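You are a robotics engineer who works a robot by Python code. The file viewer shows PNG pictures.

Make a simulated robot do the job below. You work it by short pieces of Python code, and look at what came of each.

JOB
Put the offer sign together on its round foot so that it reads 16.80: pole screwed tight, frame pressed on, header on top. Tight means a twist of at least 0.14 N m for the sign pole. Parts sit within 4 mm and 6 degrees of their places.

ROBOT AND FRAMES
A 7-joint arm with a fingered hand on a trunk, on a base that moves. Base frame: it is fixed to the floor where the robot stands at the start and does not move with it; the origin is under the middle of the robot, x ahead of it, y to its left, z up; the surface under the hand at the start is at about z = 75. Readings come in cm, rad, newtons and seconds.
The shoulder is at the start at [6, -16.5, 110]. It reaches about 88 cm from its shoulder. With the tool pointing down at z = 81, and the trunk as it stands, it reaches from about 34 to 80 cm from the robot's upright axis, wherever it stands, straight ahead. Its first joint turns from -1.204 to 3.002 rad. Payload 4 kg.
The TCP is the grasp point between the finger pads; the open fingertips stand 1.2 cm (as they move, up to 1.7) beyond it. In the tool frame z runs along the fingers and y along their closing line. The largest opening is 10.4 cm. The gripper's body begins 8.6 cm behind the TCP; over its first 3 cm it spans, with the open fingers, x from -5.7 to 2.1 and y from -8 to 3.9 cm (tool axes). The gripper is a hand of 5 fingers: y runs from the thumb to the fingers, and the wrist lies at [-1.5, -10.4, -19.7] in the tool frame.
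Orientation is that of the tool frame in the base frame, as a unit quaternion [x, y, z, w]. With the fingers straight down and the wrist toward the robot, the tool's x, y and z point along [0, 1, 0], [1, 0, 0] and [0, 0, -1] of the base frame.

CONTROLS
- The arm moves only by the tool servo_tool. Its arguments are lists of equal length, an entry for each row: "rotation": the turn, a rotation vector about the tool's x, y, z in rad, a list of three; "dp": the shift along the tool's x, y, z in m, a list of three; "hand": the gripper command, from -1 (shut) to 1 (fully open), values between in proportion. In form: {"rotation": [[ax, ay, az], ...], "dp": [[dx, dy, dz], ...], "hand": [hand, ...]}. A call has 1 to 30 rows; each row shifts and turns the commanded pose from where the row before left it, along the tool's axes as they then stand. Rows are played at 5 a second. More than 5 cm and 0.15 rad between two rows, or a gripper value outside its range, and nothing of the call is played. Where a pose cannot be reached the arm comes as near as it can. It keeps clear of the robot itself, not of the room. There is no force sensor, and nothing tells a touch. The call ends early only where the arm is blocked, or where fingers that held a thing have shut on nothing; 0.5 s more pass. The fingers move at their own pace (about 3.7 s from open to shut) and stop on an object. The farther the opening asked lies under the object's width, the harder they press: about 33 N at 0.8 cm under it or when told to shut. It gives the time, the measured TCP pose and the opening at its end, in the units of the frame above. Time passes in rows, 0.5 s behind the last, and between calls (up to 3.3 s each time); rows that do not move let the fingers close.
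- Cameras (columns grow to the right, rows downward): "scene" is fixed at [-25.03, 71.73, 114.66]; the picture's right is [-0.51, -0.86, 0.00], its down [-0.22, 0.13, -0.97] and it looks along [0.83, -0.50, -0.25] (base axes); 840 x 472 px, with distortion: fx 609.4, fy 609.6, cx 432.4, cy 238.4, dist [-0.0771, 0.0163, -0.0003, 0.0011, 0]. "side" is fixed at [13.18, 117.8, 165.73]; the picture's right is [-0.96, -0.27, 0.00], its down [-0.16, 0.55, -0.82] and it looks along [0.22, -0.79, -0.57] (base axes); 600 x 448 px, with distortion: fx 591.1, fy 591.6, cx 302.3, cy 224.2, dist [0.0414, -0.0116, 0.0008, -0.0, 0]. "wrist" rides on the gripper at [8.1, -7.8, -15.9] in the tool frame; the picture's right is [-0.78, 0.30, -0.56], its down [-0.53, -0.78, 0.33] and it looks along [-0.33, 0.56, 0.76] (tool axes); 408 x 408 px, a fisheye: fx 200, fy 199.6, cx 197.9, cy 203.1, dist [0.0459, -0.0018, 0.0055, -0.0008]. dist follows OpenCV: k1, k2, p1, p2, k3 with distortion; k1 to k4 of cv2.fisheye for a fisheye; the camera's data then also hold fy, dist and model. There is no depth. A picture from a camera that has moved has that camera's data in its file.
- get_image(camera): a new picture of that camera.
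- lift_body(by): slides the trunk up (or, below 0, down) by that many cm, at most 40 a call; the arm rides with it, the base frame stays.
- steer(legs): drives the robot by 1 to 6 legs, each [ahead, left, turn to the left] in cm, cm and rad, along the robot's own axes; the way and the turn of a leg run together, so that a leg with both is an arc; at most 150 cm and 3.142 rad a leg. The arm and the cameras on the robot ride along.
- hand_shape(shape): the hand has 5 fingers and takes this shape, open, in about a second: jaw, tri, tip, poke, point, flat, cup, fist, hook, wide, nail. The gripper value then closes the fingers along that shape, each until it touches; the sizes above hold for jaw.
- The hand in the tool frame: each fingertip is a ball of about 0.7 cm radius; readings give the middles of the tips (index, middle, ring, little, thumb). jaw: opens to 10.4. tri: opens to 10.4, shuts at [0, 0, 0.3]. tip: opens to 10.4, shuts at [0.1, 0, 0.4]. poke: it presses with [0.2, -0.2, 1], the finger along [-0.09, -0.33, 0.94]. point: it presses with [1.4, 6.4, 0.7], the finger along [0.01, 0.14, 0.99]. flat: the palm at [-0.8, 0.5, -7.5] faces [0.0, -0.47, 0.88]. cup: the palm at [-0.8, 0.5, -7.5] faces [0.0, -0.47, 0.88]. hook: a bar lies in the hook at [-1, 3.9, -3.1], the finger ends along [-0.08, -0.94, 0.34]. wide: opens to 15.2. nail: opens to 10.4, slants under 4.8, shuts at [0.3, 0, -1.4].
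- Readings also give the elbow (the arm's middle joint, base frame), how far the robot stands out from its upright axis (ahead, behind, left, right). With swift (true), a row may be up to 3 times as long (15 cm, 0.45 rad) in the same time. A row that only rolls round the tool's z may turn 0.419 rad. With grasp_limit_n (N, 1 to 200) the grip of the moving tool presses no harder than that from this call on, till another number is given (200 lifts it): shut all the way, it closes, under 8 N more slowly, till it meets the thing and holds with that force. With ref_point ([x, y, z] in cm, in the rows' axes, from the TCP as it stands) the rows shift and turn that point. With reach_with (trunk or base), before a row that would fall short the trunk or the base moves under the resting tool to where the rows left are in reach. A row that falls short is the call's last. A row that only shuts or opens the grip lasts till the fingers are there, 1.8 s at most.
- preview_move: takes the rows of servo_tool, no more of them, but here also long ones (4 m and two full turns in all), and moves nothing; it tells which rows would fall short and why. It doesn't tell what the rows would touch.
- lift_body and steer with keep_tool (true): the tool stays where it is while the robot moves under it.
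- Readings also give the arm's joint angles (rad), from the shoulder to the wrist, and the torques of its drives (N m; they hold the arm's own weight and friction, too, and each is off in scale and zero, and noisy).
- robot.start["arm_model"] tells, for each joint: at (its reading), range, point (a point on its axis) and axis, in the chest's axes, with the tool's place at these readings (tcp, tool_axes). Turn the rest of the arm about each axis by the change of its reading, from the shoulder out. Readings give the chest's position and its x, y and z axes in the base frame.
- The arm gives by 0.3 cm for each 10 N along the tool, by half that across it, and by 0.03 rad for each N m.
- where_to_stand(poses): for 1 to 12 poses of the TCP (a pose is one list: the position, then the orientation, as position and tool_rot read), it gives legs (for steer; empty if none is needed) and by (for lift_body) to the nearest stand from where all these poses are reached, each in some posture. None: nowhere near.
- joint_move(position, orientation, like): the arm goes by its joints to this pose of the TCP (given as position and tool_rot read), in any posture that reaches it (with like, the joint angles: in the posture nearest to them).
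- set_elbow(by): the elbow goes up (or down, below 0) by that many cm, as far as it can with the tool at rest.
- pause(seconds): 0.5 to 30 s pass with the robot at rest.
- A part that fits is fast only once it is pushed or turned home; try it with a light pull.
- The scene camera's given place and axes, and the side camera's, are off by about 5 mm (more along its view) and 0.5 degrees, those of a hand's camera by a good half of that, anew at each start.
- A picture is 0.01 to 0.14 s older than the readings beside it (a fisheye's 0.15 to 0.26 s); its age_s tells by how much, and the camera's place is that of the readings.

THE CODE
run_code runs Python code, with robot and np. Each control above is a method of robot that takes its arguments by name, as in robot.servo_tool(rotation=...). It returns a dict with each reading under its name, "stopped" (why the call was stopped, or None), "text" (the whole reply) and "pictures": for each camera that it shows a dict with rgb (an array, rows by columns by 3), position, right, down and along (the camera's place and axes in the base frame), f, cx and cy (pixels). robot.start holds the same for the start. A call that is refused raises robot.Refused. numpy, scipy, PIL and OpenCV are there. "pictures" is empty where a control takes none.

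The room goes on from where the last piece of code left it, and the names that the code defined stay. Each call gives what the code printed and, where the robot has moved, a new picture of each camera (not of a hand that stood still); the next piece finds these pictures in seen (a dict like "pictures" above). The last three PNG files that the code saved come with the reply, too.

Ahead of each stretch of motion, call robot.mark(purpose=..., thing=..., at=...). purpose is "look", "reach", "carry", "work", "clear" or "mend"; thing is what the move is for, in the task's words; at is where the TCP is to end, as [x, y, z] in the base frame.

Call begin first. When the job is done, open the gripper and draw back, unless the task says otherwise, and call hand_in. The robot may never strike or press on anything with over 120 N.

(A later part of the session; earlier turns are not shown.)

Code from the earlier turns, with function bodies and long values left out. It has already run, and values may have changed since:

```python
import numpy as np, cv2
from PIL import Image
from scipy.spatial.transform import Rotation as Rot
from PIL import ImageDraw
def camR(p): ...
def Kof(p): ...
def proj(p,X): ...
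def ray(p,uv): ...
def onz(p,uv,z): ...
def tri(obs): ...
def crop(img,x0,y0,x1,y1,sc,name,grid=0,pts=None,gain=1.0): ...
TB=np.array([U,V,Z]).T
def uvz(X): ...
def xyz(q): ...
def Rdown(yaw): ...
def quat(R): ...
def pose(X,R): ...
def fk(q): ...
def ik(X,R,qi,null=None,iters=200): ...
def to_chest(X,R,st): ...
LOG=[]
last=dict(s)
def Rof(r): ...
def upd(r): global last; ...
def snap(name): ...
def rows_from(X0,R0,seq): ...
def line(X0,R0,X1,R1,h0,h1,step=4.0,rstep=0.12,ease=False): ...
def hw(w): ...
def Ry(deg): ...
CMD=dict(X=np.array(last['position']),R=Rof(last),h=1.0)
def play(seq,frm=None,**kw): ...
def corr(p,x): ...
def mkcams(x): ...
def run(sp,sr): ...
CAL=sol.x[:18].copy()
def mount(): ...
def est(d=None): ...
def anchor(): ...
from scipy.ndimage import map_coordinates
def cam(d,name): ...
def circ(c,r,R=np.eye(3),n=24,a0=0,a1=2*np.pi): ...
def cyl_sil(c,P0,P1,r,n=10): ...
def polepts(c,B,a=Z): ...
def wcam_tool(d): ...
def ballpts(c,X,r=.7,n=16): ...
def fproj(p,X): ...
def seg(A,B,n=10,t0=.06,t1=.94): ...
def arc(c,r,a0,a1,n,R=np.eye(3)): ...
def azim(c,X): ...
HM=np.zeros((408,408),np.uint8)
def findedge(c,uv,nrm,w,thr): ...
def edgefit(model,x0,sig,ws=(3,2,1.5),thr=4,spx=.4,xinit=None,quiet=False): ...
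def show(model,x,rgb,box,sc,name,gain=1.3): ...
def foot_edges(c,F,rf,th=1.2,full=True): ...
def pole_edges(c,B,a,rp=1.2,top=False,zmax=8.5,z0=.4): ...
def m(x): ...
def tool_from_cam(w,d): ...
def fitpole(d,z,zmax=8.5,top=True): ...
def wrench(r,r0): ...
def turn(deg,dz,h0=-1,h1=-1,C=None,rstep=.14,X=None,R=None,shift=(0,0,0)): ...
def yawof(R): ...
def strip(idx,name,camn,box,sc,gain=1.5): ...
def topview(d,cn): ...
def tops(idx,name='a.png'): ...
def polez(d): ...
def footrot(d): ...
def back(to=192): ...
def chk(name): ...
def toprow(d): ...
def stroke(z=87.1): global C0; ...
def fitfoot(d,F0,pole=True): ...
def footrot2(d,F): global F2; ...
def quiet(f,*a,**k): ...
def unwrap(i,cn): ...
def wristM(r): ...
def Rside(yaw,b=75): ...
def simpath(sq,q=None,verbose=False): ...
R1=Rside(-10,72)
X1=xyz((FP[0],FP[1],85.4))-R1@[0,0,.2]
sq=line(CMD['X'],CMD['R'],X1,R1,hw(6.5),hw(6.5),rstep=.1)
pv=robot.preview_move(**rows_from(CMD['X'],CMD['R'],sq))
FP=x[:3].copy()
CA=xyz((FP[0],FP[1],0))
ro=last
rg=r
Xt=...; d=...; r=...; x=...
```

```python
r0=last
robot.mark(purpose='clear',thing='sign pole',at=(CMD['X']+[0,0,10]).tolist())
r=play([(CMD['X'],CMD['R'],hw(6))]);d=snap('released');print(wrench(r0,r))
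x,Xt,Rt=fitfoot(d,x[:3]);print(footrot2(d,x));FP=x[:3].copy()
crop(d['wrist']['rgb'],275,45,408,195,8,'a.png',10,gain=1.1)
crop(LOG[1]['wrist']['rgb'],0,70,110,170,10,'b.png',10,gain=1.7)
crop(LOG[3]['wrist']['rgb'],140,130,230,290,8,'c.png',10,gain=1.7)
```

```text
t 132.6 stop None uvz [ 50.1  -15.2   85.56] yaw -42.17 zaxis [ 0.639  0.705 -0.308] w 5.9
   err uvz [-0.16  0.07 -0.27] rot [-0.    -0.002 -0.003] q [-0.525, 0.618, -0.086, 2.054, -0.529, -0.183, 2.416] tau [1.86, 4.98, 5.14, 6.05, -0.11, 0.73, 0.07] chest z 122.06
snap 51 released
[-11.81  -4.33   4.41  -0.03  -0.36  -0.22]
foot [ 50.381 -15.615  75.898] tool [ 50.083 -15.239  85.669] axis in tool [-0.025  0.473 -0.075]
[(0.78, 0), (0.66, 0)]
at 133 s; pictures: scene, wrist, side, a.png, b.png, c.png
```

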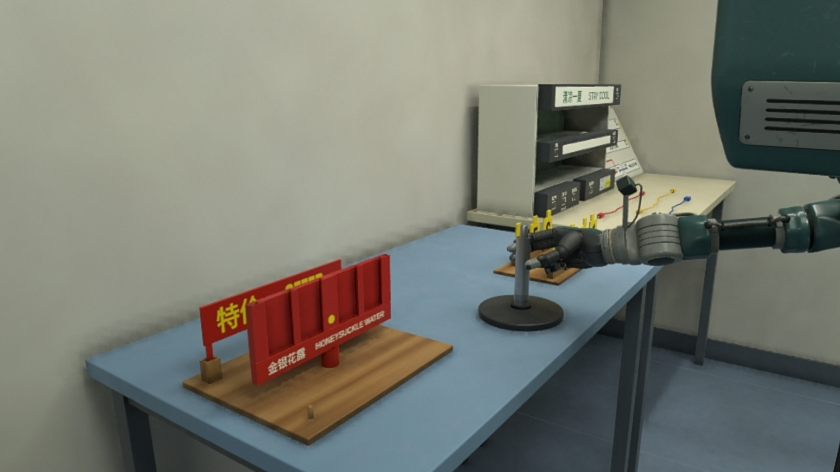

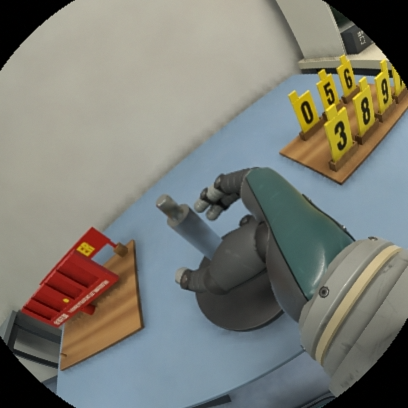

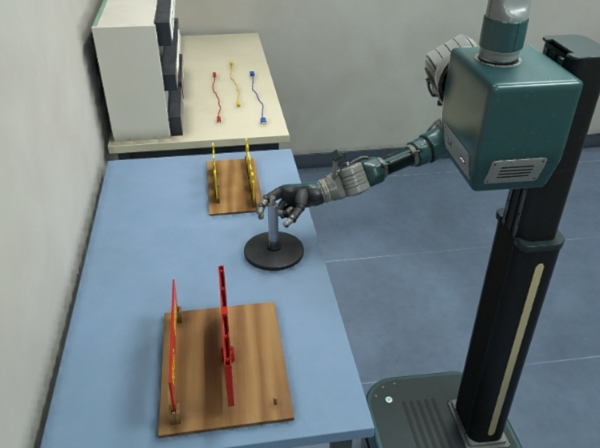

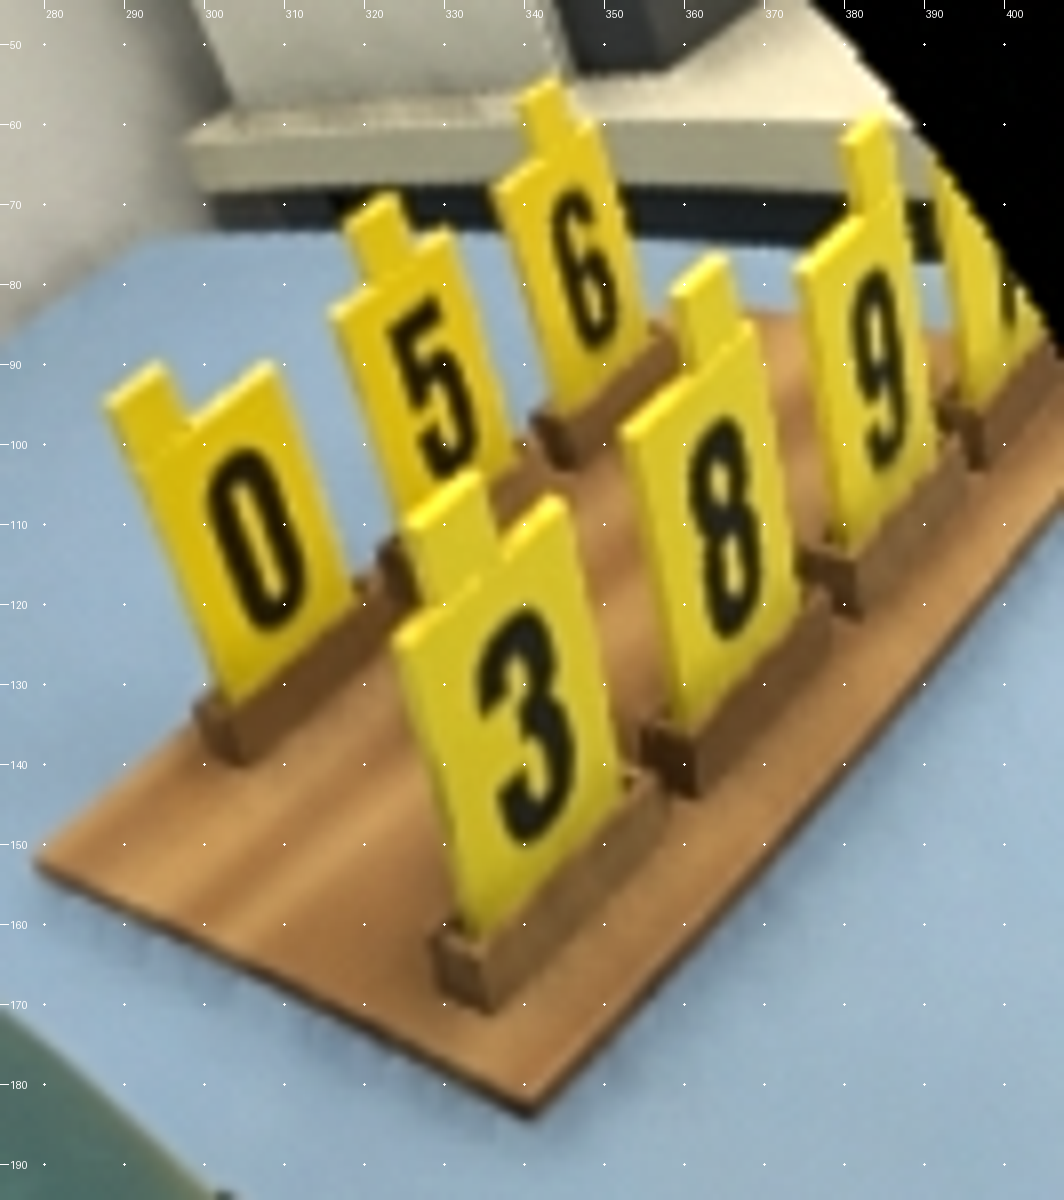

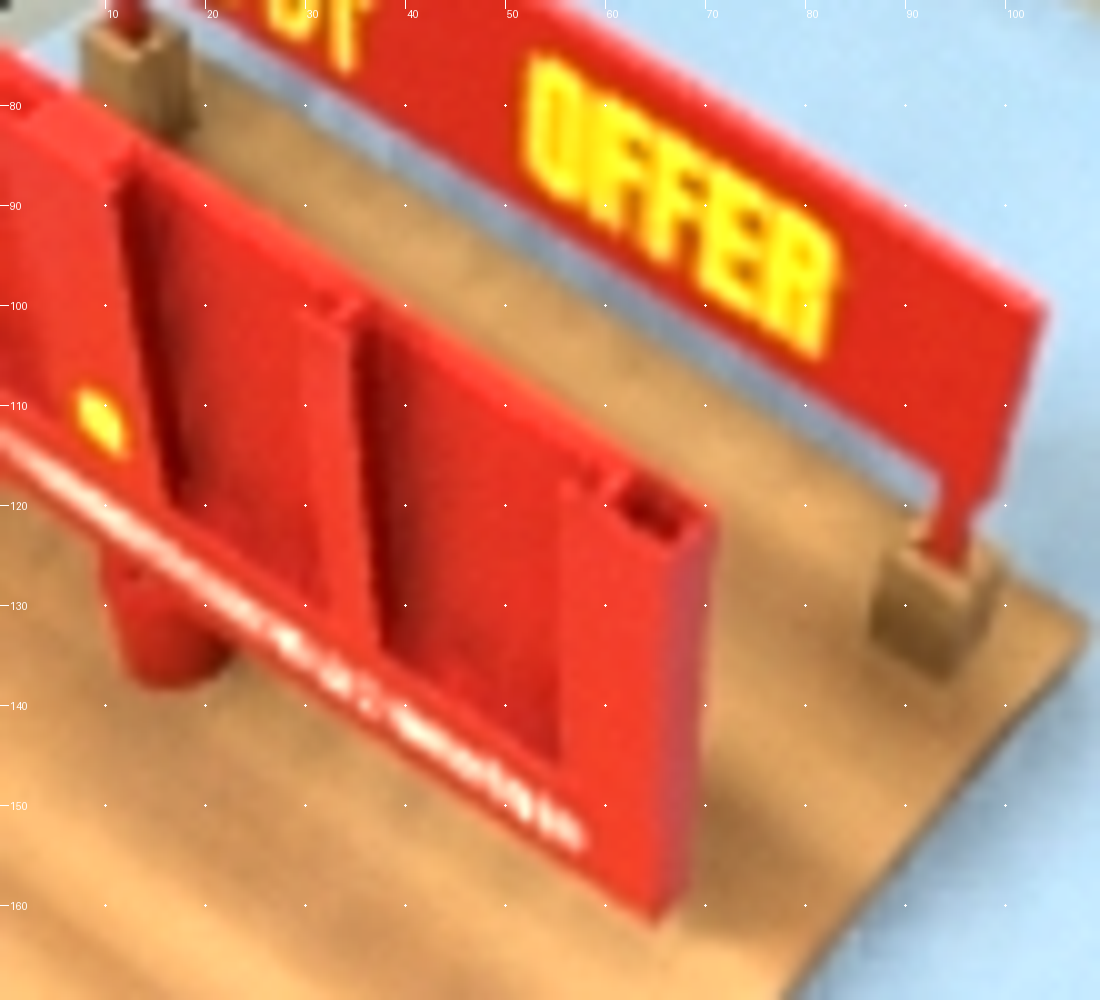

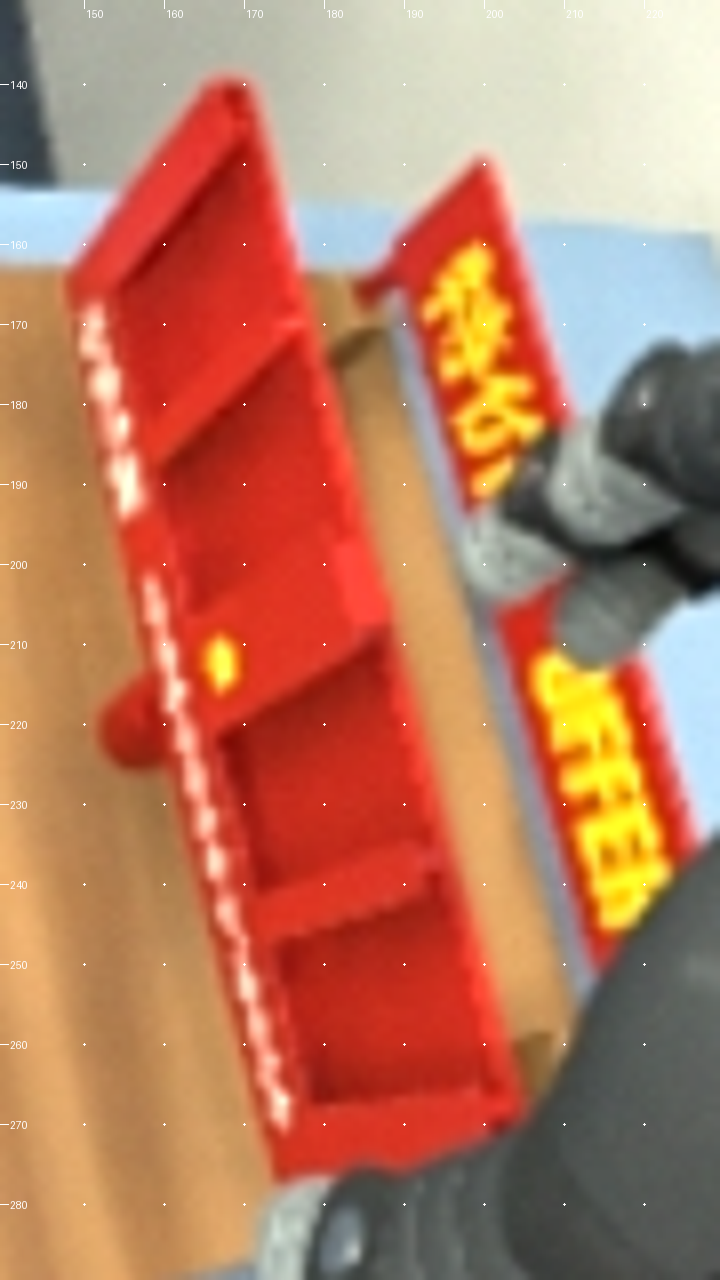

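```python
from scipy.interpolate import PchipInterpolator
from scipy.spatial.transform import Slerp
def path(wps,step=4.5,rstep=.135,slow_end=True,slow_start=True):
    # wps: list of (X,R,h); starts at CMD; smooth curve through the points
    W=[(CMD['X'],CMD['R'],CMD['h'])]+list(wps)
    c=[max(np.linalg.norm(b[0]-a[0])/step,np.linalg.norm(Rot.from_matrix(a[1].T@b[1]).as_rotvec())/rstep,1e-3) for a,b in zip(W,W[1:])]
    t=np.r_[0,np.cumsum(c)];fx=PchipInterpolator(t,np.array([uvz(w[0]) for w in W]));fr=Slerp(t,Rot.from_matrix([w[1] for w in W]))
    tt=np.linspace(0,t[-1],400);XX=fx(tt);RR=fr(tt)
    ds=np.maximum(np.linalg.norm(np.diff(XX,axis=0),axis=1)/step,(RR[:-1].inv()*RR[1:]).magnitude()/rstep);S=np.r_[0,np.cumsum(ds)]
    Sm=(S[1:]+S[:-1])/2;v=np.ones(len(ds))
    if slow_start: v=np.minimum(v,np.sqrt(.04+.8*Sm))
    if slow_end: v=np.minimum(v,np.sqrt(.02+.6*(S[-1]-Sm)))
    T=np.r_[0,np.cumsum(ds/v)];n=int(np.ceil(T[-1]));ts=np.interp(np.linspace(0,T[-1],n+1)[1:],T,tt);ts[-1]=t[-1]
    return [(xyz(fx(a)),fr(a).as_matrix(),float(np.interp(a,t,[w[2] for w in W]))) for a in ts]
def go(sq,name,**kw):
    pv=robot.preview_move(**rows_from(CMD['X'],CMD['R'],sq))
    if 'every row is in reach' not in pv['text']: print(pv['text']);raise RuntimeError('not in reach')
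    r=play(sq,**kw);return snap(name)
CMD.update(X=Xt,R=Rot.from_matrix([Rt,Rof(last)]).mean().as_matrix())
robot.mark(purpose='reach',thing='frame',at=xyz((63.25,19.05,87.6)).tolist())
sq=path([(CMD['X']+xyz((0,0,8)),Rside(-35,58),hw(6)),(xyz((52,-10,98)),Rside(-25,38),hw(6)),(xyz((62.5,17,96)),Ry(0.4),hw(4.5)),(xyz((63.25,19.05,92)),Ry(0.4),hw(4.0))])
print(len(sq));simpath(sq)
d=go(sq,'over frame');print(last['text'])
crop(d['wrist']['rgb'],50,150,300,370,5,'a.png',10,gain=1.5)
```

```text
15
end [ 1.04  0.03 -1.22  1.47  0.39 -1.57  1.18] min|q6| 0.18 max step 0.33 margin [0.63 0.43 1.34 0.09 2.33 0.34 0.57] elbow [ 42. -12. 106.]
t 136.5 stop None uvz [63.37 19.28 92.22] yaw 0.82 zaxis [ 0.001  0.003 -1.   ] w 3.96
   err uvz [0.12 0.23 0.22] rot [ 0.003 -0.001  0.007] q [1.028, 0.028, -1.201, 1.487, 0.368, -1.583, 1.164] tau [15.87, -2.0, 8.88, 3.41, -0.55, 0.41, 0.09] chest z 121.96
snap 52 over frame
t: 136.5
position: [49.59, 43.91, 92.22]
tool_rot: [0.534, 0.845, 0.001, -0.001]
grip_width: 3.96
shape: tri
fingertips: [[0.88, 2.66, 0.35], [-0.86, 2.66, 0.44], [-2.43, -0.71, -5.65], [-3.62, -0.74, -6.22], [0.1, -2.78, 0.36]]
joint angles: [1.028, 0.028, -1.201, 1.487, 0.368, -1.583, 1.164]
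joint torques: [15.87, -2.0, 8.88, 3.41, -0.55, 0.41, 0.09]
elbow: [42.37, 6.72, 105.29]
joints allow a turn about the tool's z of: [1.396, -2.269]
trunk travel left (down, up): [-71.5, 19.5]
robot x, y, heading: [4.29, 6.51, 0.416]
stands out: [63.3, 24.0, 24.0, 24.0]
chest position: [4.14, 6.75, 121.96]
chest axes: [[0.9155, 0.4023, -0.0029], [-0.4023, 0.9155, 0.0006], [0.0029, 0.0006, 1.0]]
at 137 s; pictures: scene, wrist, side, a.png
```

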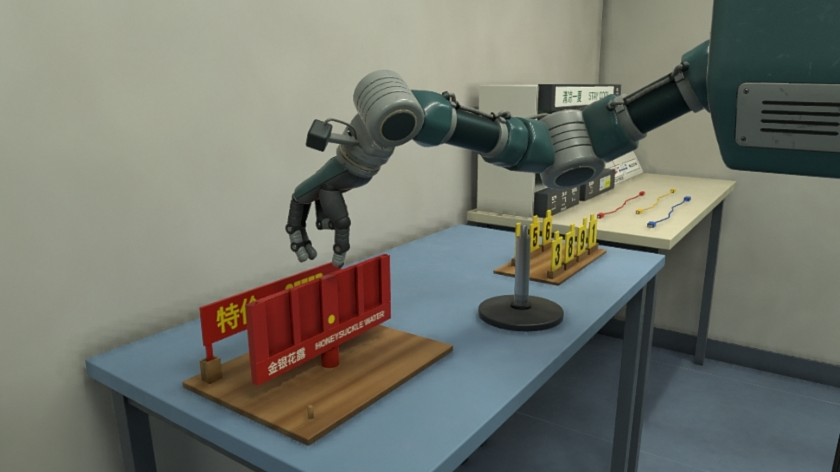

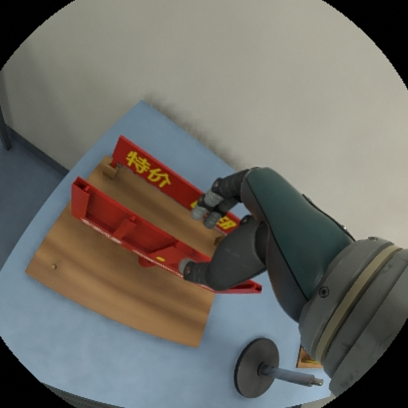

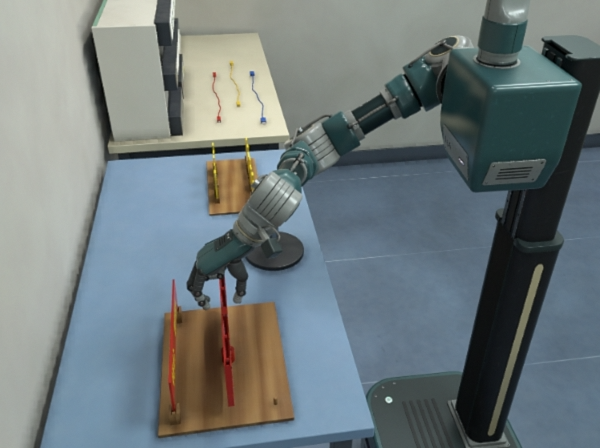

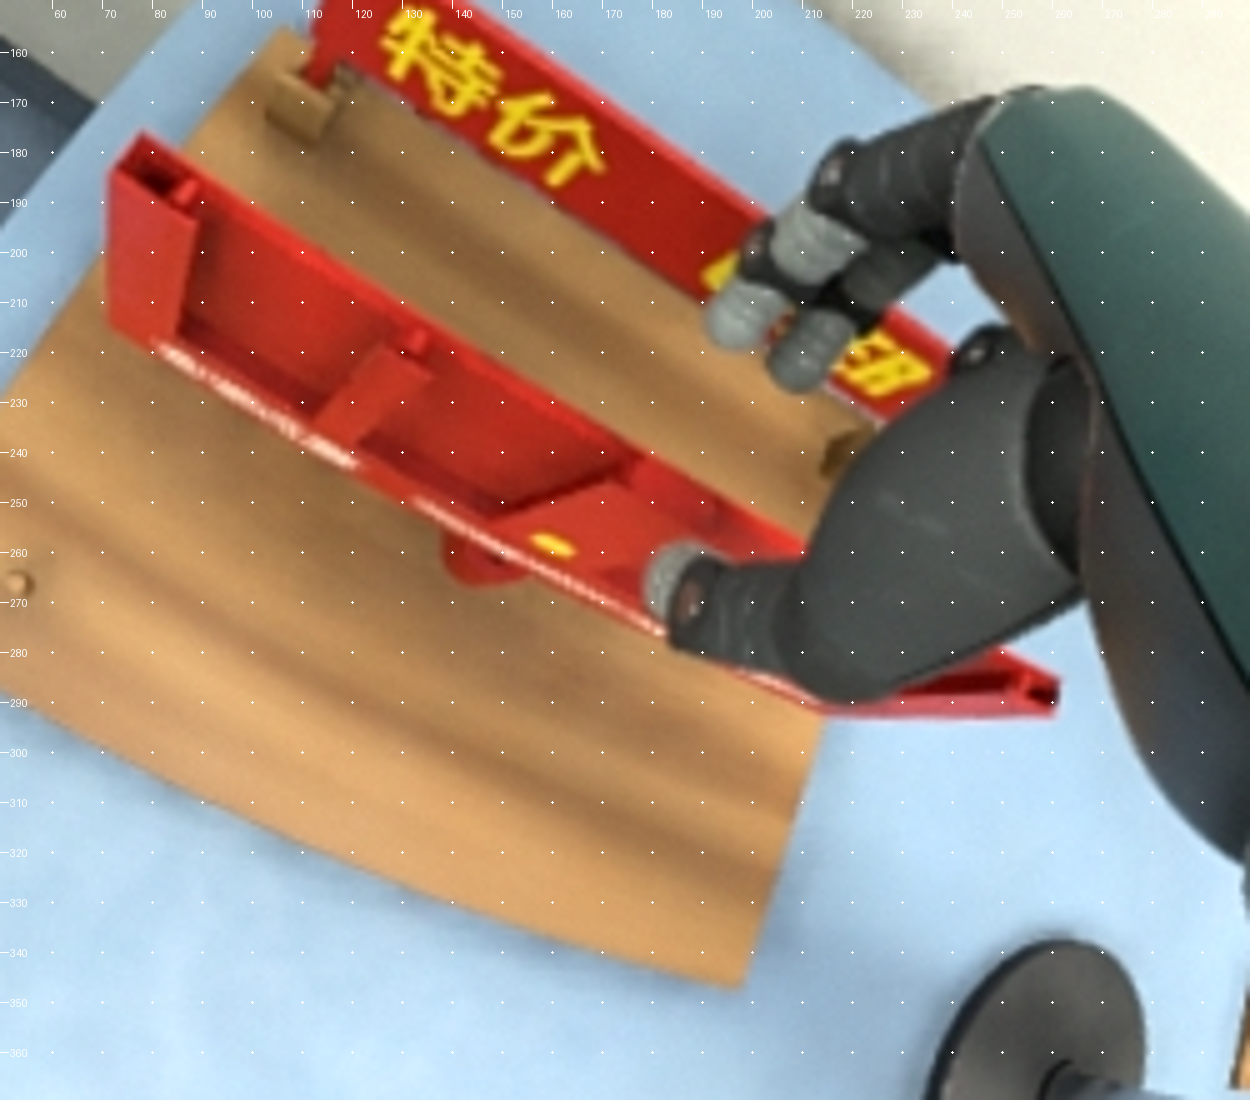

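```python
import time,itertools
def Rl(yaw=0,rx=0,ry=0): return TB@Rot.from_rotvec([rx,ry,yaw]).as_matrix()
def box_edges(c,O,R,lo,hi,dens=.8,skip=None,nmax=30,nmin=2):
    # silhouette edges of a box; all 12 are returned, hidden ones with weight 0
    lo=np.array(lo,float);hi=np.array(hi,float);e=R.T@(c['position']-O);vis=np.array([e<lo,e>hi]);b=np.array([lo,hi]);Pp=[];Tt=[];W=[]
    for ax in range(3):
        i,j=[k for k in range(3) if k!=ax];n=nmax[ax] if hasattr(nmax,'__len__') else nmax
        if n==0: continue
        t=(np.arange(n)+.5)/n*.9+.05
        for si in (0,1):
            for sj in (0,1):
                p=np.zeros((n,3));p[:,ax]=lo[ax]+(hi[ax]-lo[ax])*t;p[:,i]=b[si,i];p[:,j]=b[sj,j]
                w=np.full(n,float(vis[si,i]!=vis[sj,j]))
                if skip is not None: w=w*~skip(p)
                Pp.append(p);Tt.append(np.tile(R[:,ax],(n,1)));W.append(w)
    return (c,(O+np.vstack(Pp)@R.T,np.vstack(Tt)),dict(wt=np.concatenate(W)))
G0=dict(tu=(38.4,.5),tv=(-16.1,.5),tz=(74.75,.3),tyaw=(.007,.01),td=(58,1),tw=(108.3,1),
 bu=(52.25,.5),bv=(19,.5),bz=(75.7,.3),byaw=(.007,.01),bd=(24,.3),bw=(31,.3),
 su=(51.25,.5),sv=(-49.25,.5),sz=(75.35,.3),syaw=(.007,.01),sd=(15,.3),sw=(30,.3),
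 fu=(63.25,.5),fv=(19.05,.5),fz=(89.05,.3),fyaw=(.005,.02),frx=(0,.02),fry=(0,.02),fT=(1.2,.2),fW=(27,.3),fH=(10.5,.3),fr=(1.2,.2),
 hu=(73.15,.5),hv=(19.08,.5),hz=(86.62,.3),hyaw=(.005,.02),hrx=(0,.02),hry=(0,.03),hT=(.4,.1),hW=(27,.3),hH=(5,.3),
 ou=(50.887,.3),ov=(-14.717,.3),oz=(75.9,.3),orr=(7.45,.1),oh=(1.06,.2))
GN=list(G0);g0=np.array([G0[k][0] for k in GN]);gs=np.array([G0[k][1] for k in GN])
def static_edges(c,g):
    o=[box_edges(c,xyz((g['tu'],g['tv'],g['tz'])),Rl(g['tyaw']),(0,-g['tw']/2,-3),(g['td'],g['tw']/2,0),nmax=(20,40,0),skip=lambda p:(p[:,2]<-1)|(p[:,0]>57))]
    for k in 'bs': o.append(box_edges(c,xyz((g[k+'u'],g[k+'v'],g[k+'z'])),Rl(g[k+'yaw']),(0,-g[k+'w']/2,-.7),(g[k+'d'],g[k+'w']/2,0),nmax=(14,18,0),skip=lambda p:p[:,2]<-.3))
    return o
def frame_edges(c,O,R,g,sock=True):
    o=[box_edges(c,O,R,(-g['fT']/2,-g['fW']/2,-g['fH']),(g['fT']/2,g['fW']/2,0),nmax=(2,30,14),skip=lambda p:(p[:,2]<-10)&(np.abs(p[:,1])<3))]
    if sock: o+=[(c,(S,np.tile(R[:,2],(len(S),1))),dict(wt=float(c['model']!='fisheye'))) for S in cyl_sil(c,O+R@[0,0,-g['fH']-1.2],O+R@[0,0,-g['fH']-2.5],g['fr'],4)]
    return o
def header_edges(c,O,R,g): return [box_edges(c,O,R,(-g['hT']/2,-g['hW']/2,-g['hH']),(g['hT']/2,g['hW']/2,0),nmax=(0,30,8))]
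def scene_model(c,g,foot):
    o=static_edges(c,g)+frame_edges(c,xyz((g['fu'],g['fv'],g['fz'])),Rl(g['fyaw'],g['frx'],g['fry']),g)+header_edges(c,xyz((g['hu'],g['hv'],g['hz'])),Rl(g['hyaw'],g['hrx'],g['hry']),g)
    if foot: o+=foot_edges(c,xyz((g['ou'],g['ov'],g['oz'])),g['orr'],g['oh'])
    return np.vstack([i[1][0] for i in o]),np.vstack([i[1][1] for i in o]),np.concatenate([np.ones(len(i[1][0]))*(i[2].get('wt',1) if len(i)>2 else 1) for i in o])
views=[(0,'scene'),(0,'side')]+[(i,'wrist') for i in (0,1,2,3,4,6,8,12,13,14,28,29,30,39,44,45,51,52)]
ng=len(g0);N=ng+18+6*(len(views)-2)
xs=np.r_[g0,CAL,np.zeros(N-ng-18)];xp=np.r_[g0,np.zeros(N-ng)];sg=np.r_[gs,[.5,.5,.8,.009,.009,.009]*2,[.3,.3,.4,.005,.005,.005],[.1,.1,.1,.002,.002,.002]*(len(views)-2)]
def vcam(k,x):
    i,cn=views[k];C=x[ng:ng+18]
    if cn!='wrist': return corr(LOG[i][cn],C[6*k:6*k+6]),list(range(ng+6*k,ng+6*k+6))
    j=ng+18+6*(k-2);return corr(corr(LOG[i][cn],C[12:]),x[j:j+6]),list(range(ng+12,ng+18))+list(range(j,j+6))
t0=time.time()
for w,fs in [(3,1),(2.5,.7),(2,.5),(1.5,.4),(1.5,.3),(1.5,.3)]:
    Hh=np.diag(1/sg**2);bb=(xp-xs)/sg**2;meds=[]
    for k,(i,cn) in enumerate(views):
        c,idx=vcam(k,xs);ft_=i<16;Pp,Tt,W=scene_model(c,dict(zip(GN,xs)),ft_)
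        uv=fproj(c,Pp);t=fproj(c,Pp+.02*Tt)-uv;t/=np.linalg.norm(t,axis=1)[:,None]+1e-12;nr=np.stack([-t[:,1],t[:,0]],1)
        e,ok=findedge(c,uv,nr,w,6);ok&=W>0
        if cn=='wrist': q=np.clip(uv.round().astype(int),0,407);ok&=HM[q[:,1],q[:,0]]==0
        rr=((uv-e)*nr).sum(1)[ok];J=np.zeros((ok.sum(),N))
        for j in list(range(ng))+idx:
            x2=xs.copy();h=sg[j]*1e-3;x2[j]+=h
            u2=fproj(c,scene_model(c,dict(zip(GN,x2)),ft_)[0]) if j<ng else fproj(vcam(k,x2)[0],Pp)
            J[:,j]=((u2-uv)*nr).sum(1)[ok]/h
        wt=1/(1+(rr/fs)**2)/(.5 if cn=='wrist' else .3)**2;Hh+=J.T@(J*wt[:,None]);bb-=J.T@(wt*rr);meds.append((ok.sum(),round(np.median(np.abs(rr)),2)))
    xs=xs+np.linalg.solve(Hh,bb)
print(time.time()-t0,[(int(a),float(b)) for a,b in meds]);sdv=np.sqrt(np.diag(np.linalg.inv(Hh)))
print({k:(round(float(a),4),round(float(b),3)) for k,a,b in zip(GN,xs,sdv)})
print(xs[ng:].reshape(-1,6)*[1,1,1,57.3,57.3,57.3])
```

```text
5.6756432056427 [(230, 0.14), (348, 0.12), (58, 0.09), (195, 0.1), (223, 0.12), (151, 0.15), (116, 0.15), (43, 0.42), (111, 0.17), (95, 0.47), (31, 0.13), (90, 0.12), (119, 0.16), (195, 0.13), (111, 0.19), (163, 0.12), (84, 0.1), (178, 0.16), (150, 0.13), (168, 0.13)]
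{'tu': (38.3348, 0.039), 'tv': (-16.3381, 0.072), 'tz': (74.8884, 0.073), 'tyaw': (0.0059, 0.001), 'td': (57.9994, 1.0), 'tw': (108.0426, 0.191), 'bu': (52.0793, 0.046), 'bv': (18.8489, 0.053), 'bz': (75.9072, 0.073), 'byaw': (0.0068, 0.001), 'bd': (23.9352, 0.045), 'bw': (30.8758, 0.063), 'su': (51.0411, 0.061), 'sv': (-49.4805, 0.188), 'sz': (75.5242, 0.076), 'syaw': (0.0112, 0.002), 'sd': (15.0722, 0.043), 'sw': (30.041, 0.288), 'fu': (63.1159, 0.048), 'fv': (18.8809, 0.051), 'fz': (89.0758, 0.068), 'fyaw': (0.0061, 0.001), 'frx': (0.0019, 0.001), 'fry': (-0.0021, 0.002), 'fT': (1.0435, 0.018), 'fW': (27.0307, 0.044), 'fH': (10.5024, 0.023), 'fr': (1.2524, 0.022), 'hu': (72.9635, 0.058), 'hv': (18.9598, 0.055), 'hz': (86.524, 0.069), 'hyaw': (0.0053, 0.001), 'hrx': (-0.0004, 0.001), 'hry': (-0.01, 0.005), 'hT': (0.3374, 0.028), 'hW': (26.933, 0.05), 'hH': (5.3078, 0.021), 'ou': (50.7362, 0.036), 'ov': (-14.7779, 0.036), 'oz': (76.1212, 0.07), 'orr': (7.4641, 0.014), 'oh': (1.0065, 0.026)}
[[ 0.204 -0.179 -0.814 -0.046  0.191 -0.051]
 [-0.181  0.228  0.243  0.208  0.026 -0.469]
 [-0.069  0.095 -0.05  -0.038 -0.477  0.047]
 [ 0.058 -0.034 -0.041  0.011  0.058  0.087]
 [ 0.16   0.107  0.108 -0.045  0.167  0.085]
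 [ 0.085 -0.114 -0.062  0.045  0.025  0.093]
 [ 0.092  0.014 -0.021 -0.069  0.103  0.055]
 [-0.109  0.067 -0.142 -0.171 -0.025  0.107]
 [-0.015 -0.002  0.078 -0.004  0.03  -0.008]
 [-0.021  0.009  0.042 -0.023 -0.06   0.142]
 [-0.048 -0.069  0.094  0.083 -0.067 -0.178]
 [-0.118 -0.003 -0.05   0.011 -0.055  0.042]
 [ 0.011  0.095  0.037 -0.058  0.038  0.064]
 [-0.019 -0.076 -0.066  0.008  0.028  0.007]
 [-0.038  0.037 -0.054  0.196 -0.164 -0.345]
 [-0.046 -0.01  -0.105  0.261 -0.189 -0.267]
 [-0.049  0.045  0.097 -0.01  -0.027 -0.127]
 [-0.023 -0.009  0.    -0.05   0.019  0.023]
 [ 0.055  0.013  0.05  -0.    -0.021  0.066]
 [-0.018  0.085 -0.056 -0.06   0.04   0.107]
 [ 0.034 -0.145  0.087 -0.13   0.024  0.053]]
at 137 s; pictures: none, as the robot has not moved
```

```python
CAL=xs[ng:ng+18].copy();G=dict(zip(GN,xs));FOOT=np.array([G['ou'],G['ov'],G['oz'],G['orr'],G['oh']])
VC={views[k]:vcam(k,xs)[0] for k in range(len(views))}
def rect(c,O,ex,ey,xr,yr,ppc,gain=1.5,tick=1,ch=None):
    X,Y=np.meshgrid(np.arange(xr[0],xr[1],1/ppc),np.arange(yr[0],yr[1],1/ppc))
    uv=fproj(c,O+X.reshape(-1,1)*ex+Y.reshape(-1,1)*ey)
    im=np.stack([map_coordinates(c['rgb'][...,k].astype(float),[uv[:,1],uv[:,0]],order=3).reshape(X.shape) for k in range(3)],-1)
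    if ch is not None: im=np.repeat((im@np.array(ch))[...,None],3,-1)
    I=Image.fromarray(np.clip(im*gain,0,255).astype(np.uint8));dr=ImageDraw.Draw(I)
    for a in np.arange(np.ceil(xr[0]/tick)*tick,xr[1],tick):
        p=(a-xr[0])*ppc;dr.line([(p,0),(p,8)],fill=(0,255,0));dr.text((p+2,6),'%g'%round(a,2),fill=(0,255,0))
        for b in np.arange(np.ceil(yr[0]/tick)*tick,yr[1],tick): q=(b-yr[0])*ppc;dr.ellipse([p-1,q-1,p+1,q+1],fill=(0,255,0))
    for b in np.arange(np.ceil(yr[0]/tick)*tick,yr[1],tick): q=(b-yr[0])*ppc;dr.line([(0,q),(8,q)],fill=(0,255,0));dr.text((9,q-4),'%g'%round(b,2),fill=(0,255,0))
    return np.array(I)
FO=xyz((G['fu'],G['fv'],G['fz']));FR=Rl(G['fyaw'],G['frx'],G['fry'])
Image.fromarray(np.vstack([rect(VC[v],FO,-FR[:,1],-FR[:,0],xr,(-1,1),100,tick=.5,gain=1.4,ch=(1,0,0)) for v,xr in [((52,'wrist'),(-14,0)),((4,'wrist'),(-9,5)),((52,'wrist'),(0,14)),((1,'wrist'),(0,14)),((3,'wrist'),(0,14)),((0,'side'),(-14,0))]])).save('a.png')
Image.fromarray(np.vstack([rect(VC[v],FO-FR[:,0]*G['fT']/2,-FR[:,1],-FR[:,2],(-14.5,14.5),(-1,14),42) for v in [(0,'scene'),(1,'wrist')]])).save('b.png')
HO=xyz((G['hu'],G['hv'],G['hz']));HR=Rl(G['hyaw'],G['hrx'],G['hry'])
Image.fromarray(np.vstack([rect(VC[v],HO-HR[:,0]*G['hT']/2,-HR[:,1],-HR[:,2],(-14.5,14.5),(-1,10),42) for v in [(0,'scene'),(1,'wrist'),(52,'wrist')]])).save('c.png')
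Xt,Rt=tool_from_cam(VC[(52,'wrist')],LOG[52]);print(uvz(Xt),yawof(Rt),(TB.T@Rt)[:,2])
```

```text
[63.42  19.265 92.114] 0.7393954322798634 [ 0.     0.003 -1.   ]
at 137 s; pictures: a.png, b.png, c.png
```

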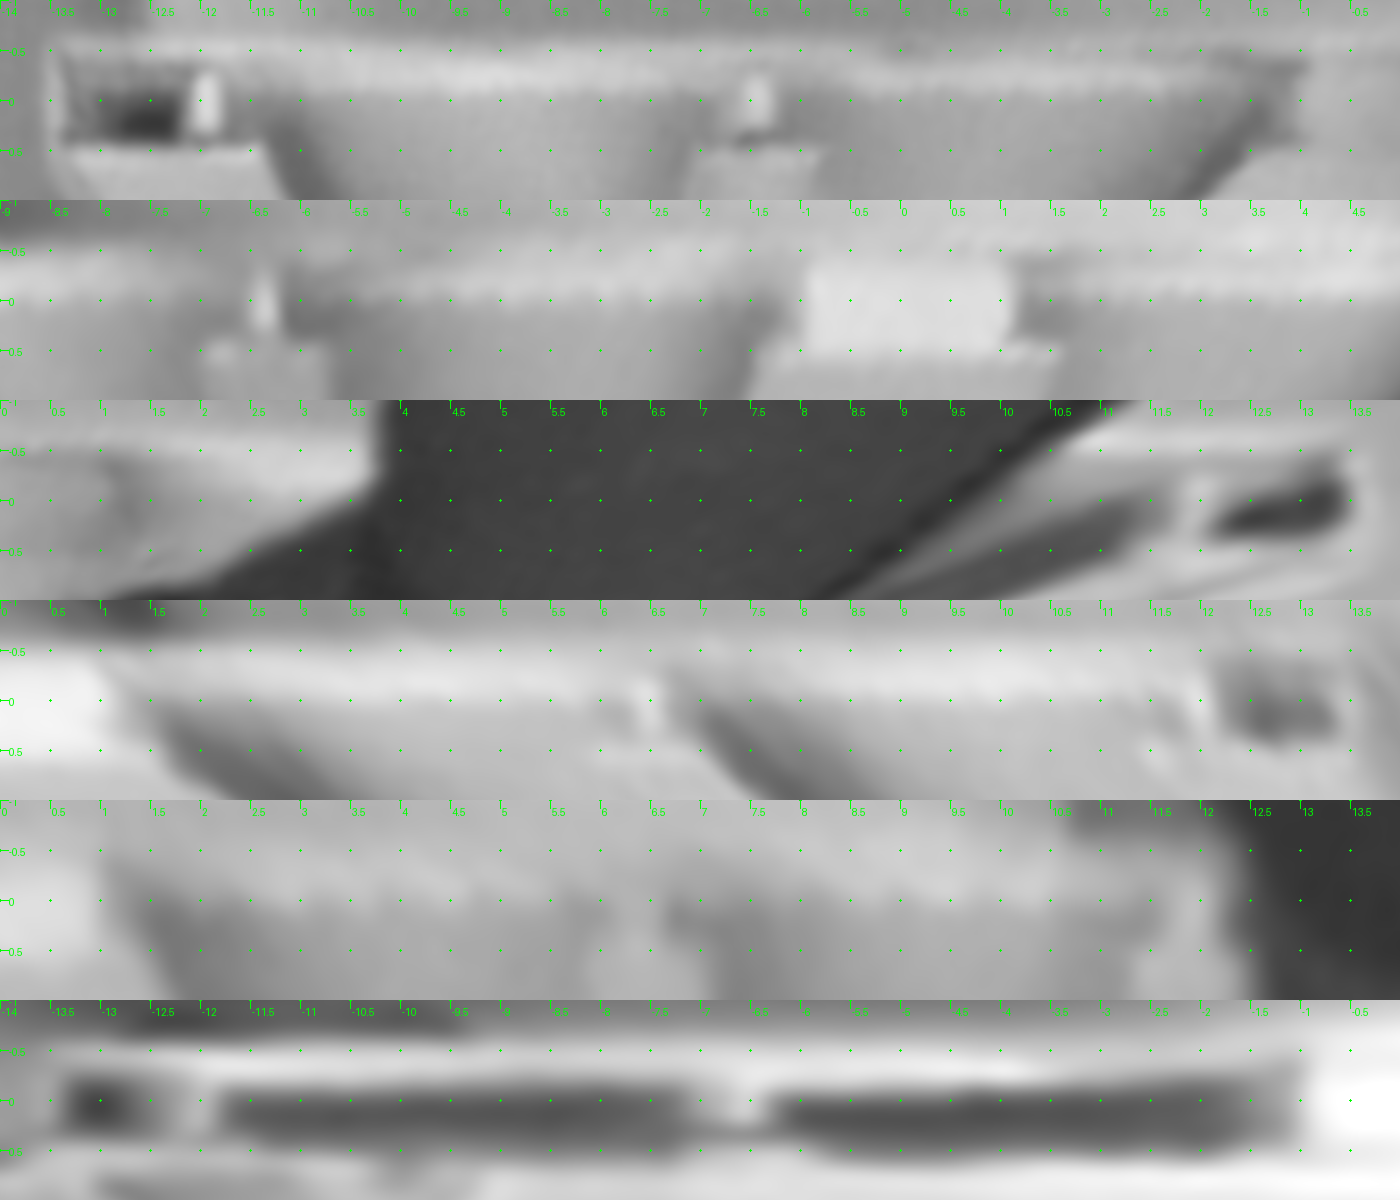

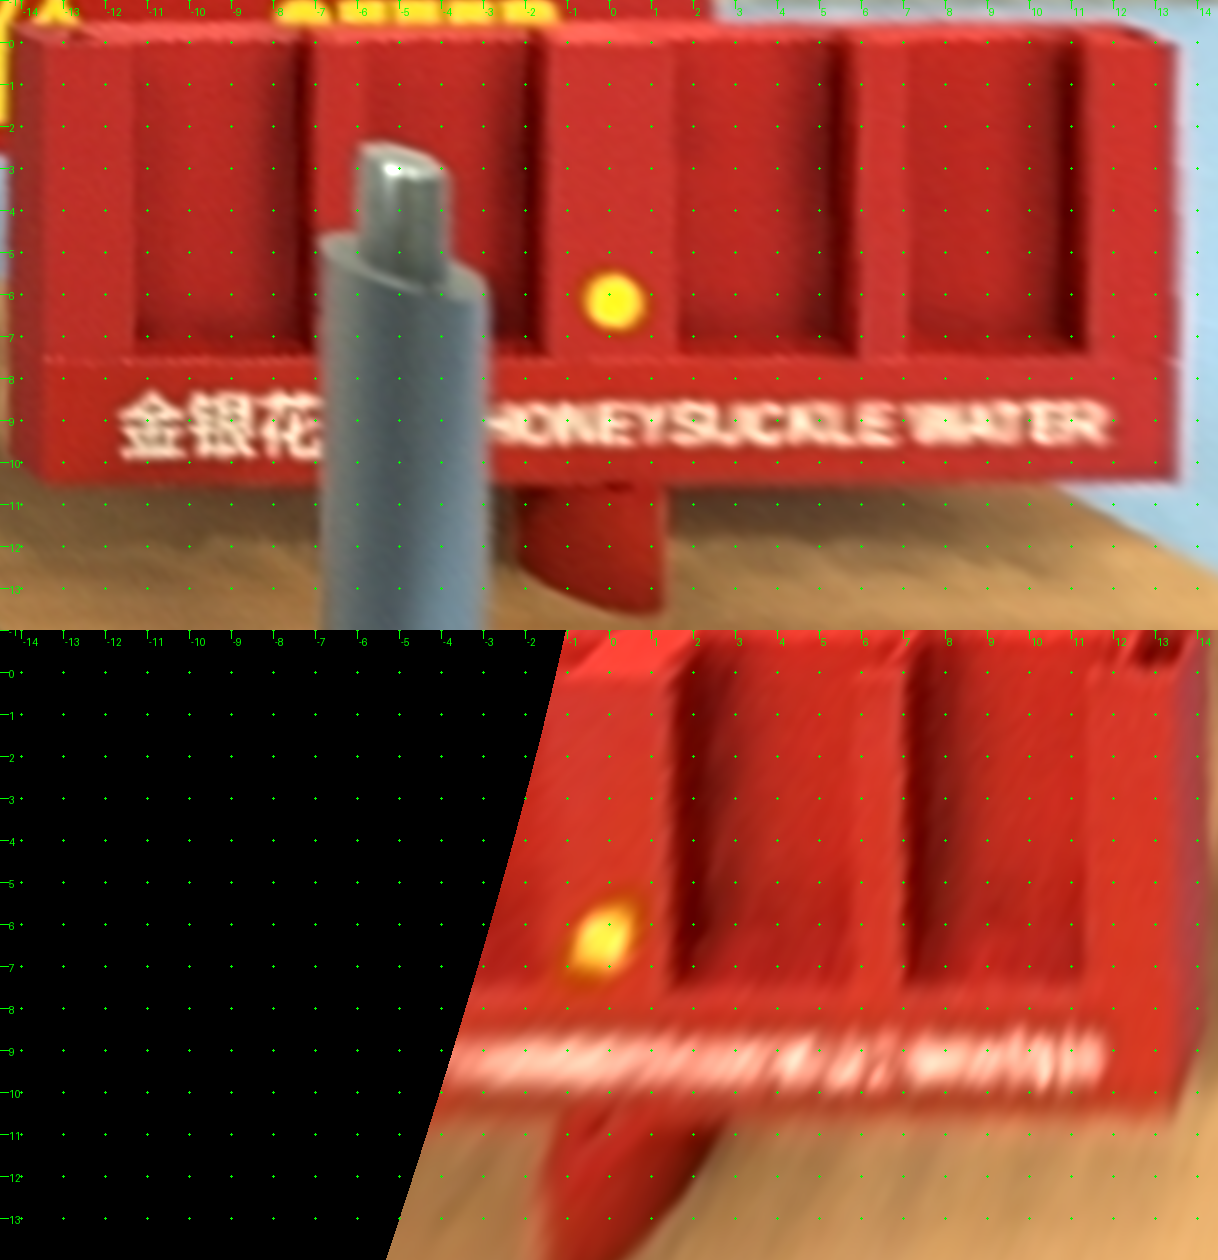

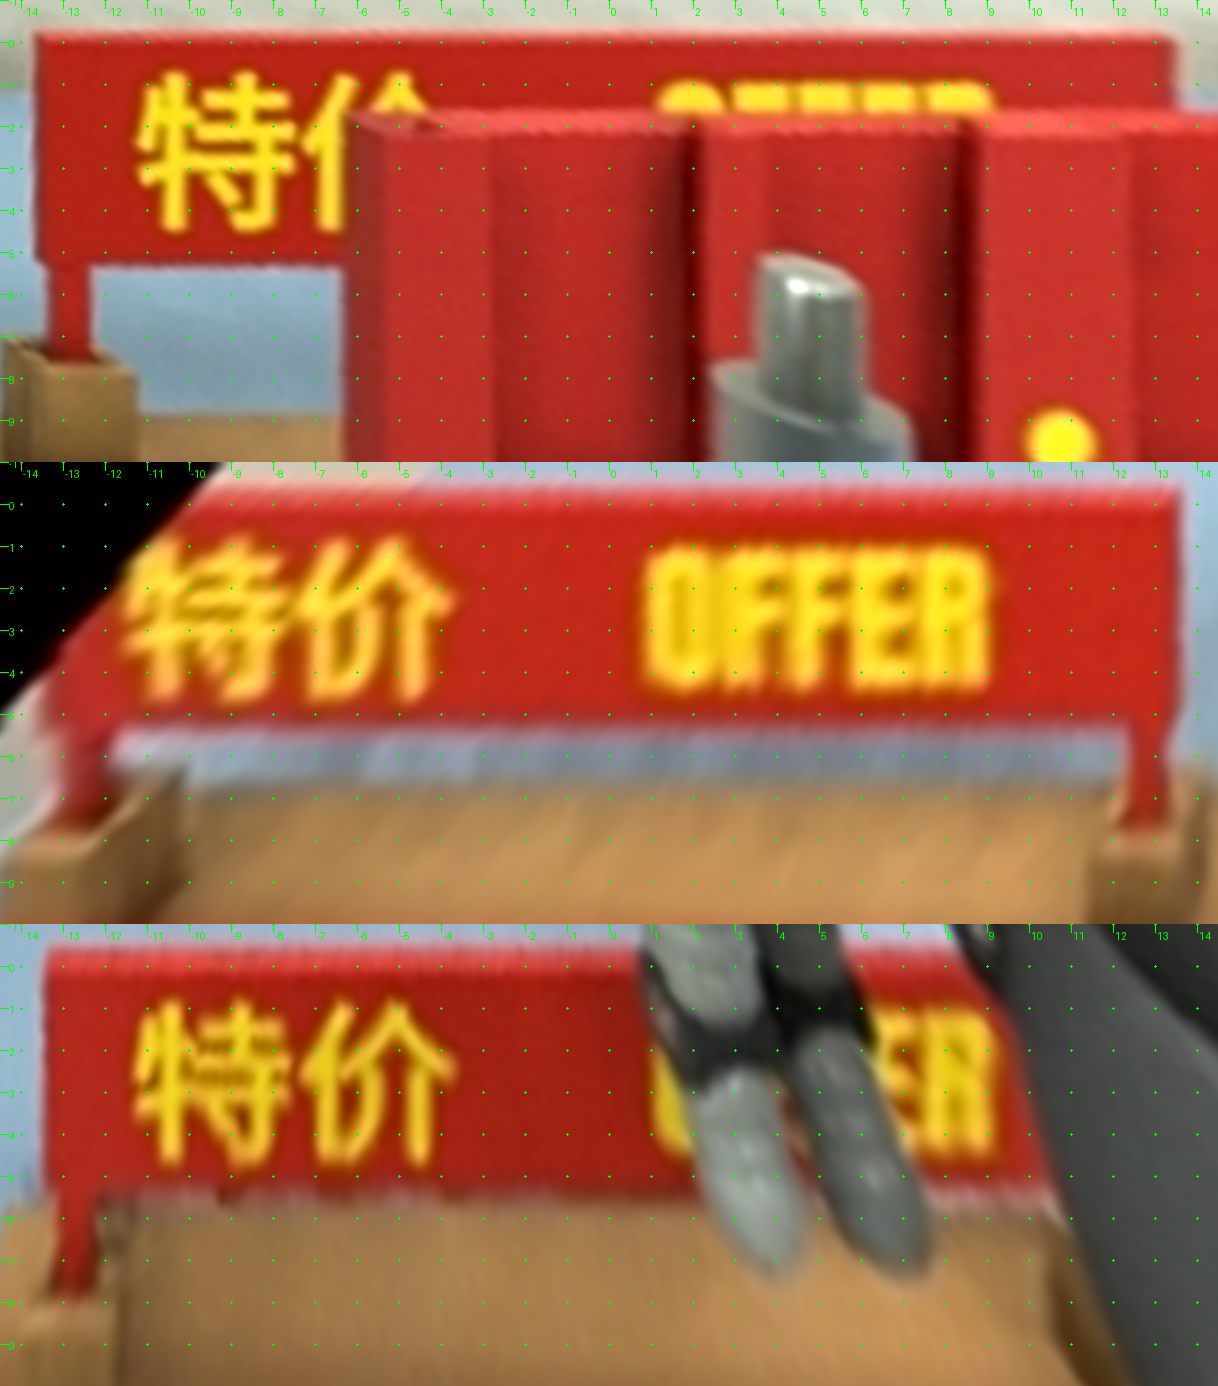

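```python
def fitframe(d,O0,R0,sp=.4,sr=.02,ws=(4,2.5,1.5),foot=None,cams=('scene','side','wrist'),pics=True):
    cs={k:cam(d,k) for k in cams}
    def m(x):
        O=O0+xyz(x[:3]);R=Rot.from_rotvec(xyz(x[3:6])).as_matrix()@R0;o=[]
        for k,c in cs.items():
            if k=='wrist':
                c=corr(c,x[6:12]);o+=static_edges(c,G)
                if foot is not None: o+=foot_edges(c,xyz(foot),FOOT[3],FOOT[4])
            o+=frame_edges(c,O,R,G)
        return o
    x,sd=edgefit(m,np.zeros(12),[sp]*3+[sr]*3+[.15]*3+[.003]*3,ws=ws,thr=8)
    O=O0+xyz(x[:3]);R=Rot.from_rotvec(xyz(x[3:6])).as_matrix()@R0;w=corr(cs['wrist'],x[6:12]);Xt,Rt=tool_from_cam(w,d);d['w']=w
    print('frame',uvz(O),'rot',Rot.from_matrix(TB.T@R).as_rotvec().round(4),'sd',sd[:6].round(3),'socket',uvz(O-13.15*R[:,2]))
    print('tool',uvz(Xt),round(yawof(Rt),2),(TB.T@Rt)[:2,2],'frame in tool',Rt.T@(O-Xt),Rot.from_matrix((Ry(0).T@TB).T@Rt.T@R).as_rotvec().round(4))
    if pics:
        for k,nm in zip(cs,('a.png','b.png','c.png')):
            c=w if k=='wrist' else cs[k];uv=fproj(c,O+np.array([[0,b,z] for b in(-14,14) for z in (3,-11)]+[[0,0,-19]])@R.T);Hh,Ww=c['rgb'].shape[:2]
            bx=[max(0,int(uv[:,0].min())-18),max(0,int(uv[:,1].min())-10),min(Ww,int(uv[:,0].max())+18),min(Hh,int(uv[:,1].max())+10)]
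            Pp=np.vstack([fproj(it[0],it[1][0])[np.ones(len(it[1][0]))*(it[2].get('wt',1) if len(it)>2 else 1)>0] for it in m(x) if it[0]['rgb'] is c['rgb']])
            crop(c['rgb'],*bx,max(3,int(900/max(bx[2]-bx[0],bx[3]-bx[1]))),nm,0,Pp,1.3)
    return O,R,Xt,Rt
CMD.update(X=Xt,R=Rt)
d=go(path([(xyz((63.116,18.88,87.5)),Ry(.35),hw(2.8))],step=2),'at frame')
O,R,Xt,Rt=fitframe(d,FO,FR,.02,.002)
```

```text
t 138.0 stop None uvz [62.94 18.64 87.39] yaw 0.31 zaxis [-0.007  0.    -1.   ] w 2.8
   err uvz [-0.17 -0.24 -0.11] rot [ 0.     0.007 -0.001] q [0.967, 0.049, -1.251, 1.459, 0.328, -1.51, 1.197] tau [15.38, -2.07, 8.57, 3.24, -0.54, 0.44, 0.08] chest z 122.01
snap 53 at frame
edges 253 / 1072 median px 0.157
frame [63.116 18.879 89.071] rot [ 0.002 -0.002  0.005] sd [0.011 0.012 0.009 0.001 0.001 0.001] socket [63.143 18.906 75.921]
tool [62.871 18.659 87.479] 0.25 [-0.009 -0.   ] frame in tool [ 0.218  0.232 -1.595] [ 0.003 -0.011  0.001]
at 138 s; pictures: scene, wrist, side, a.png, b.png, c.png
```

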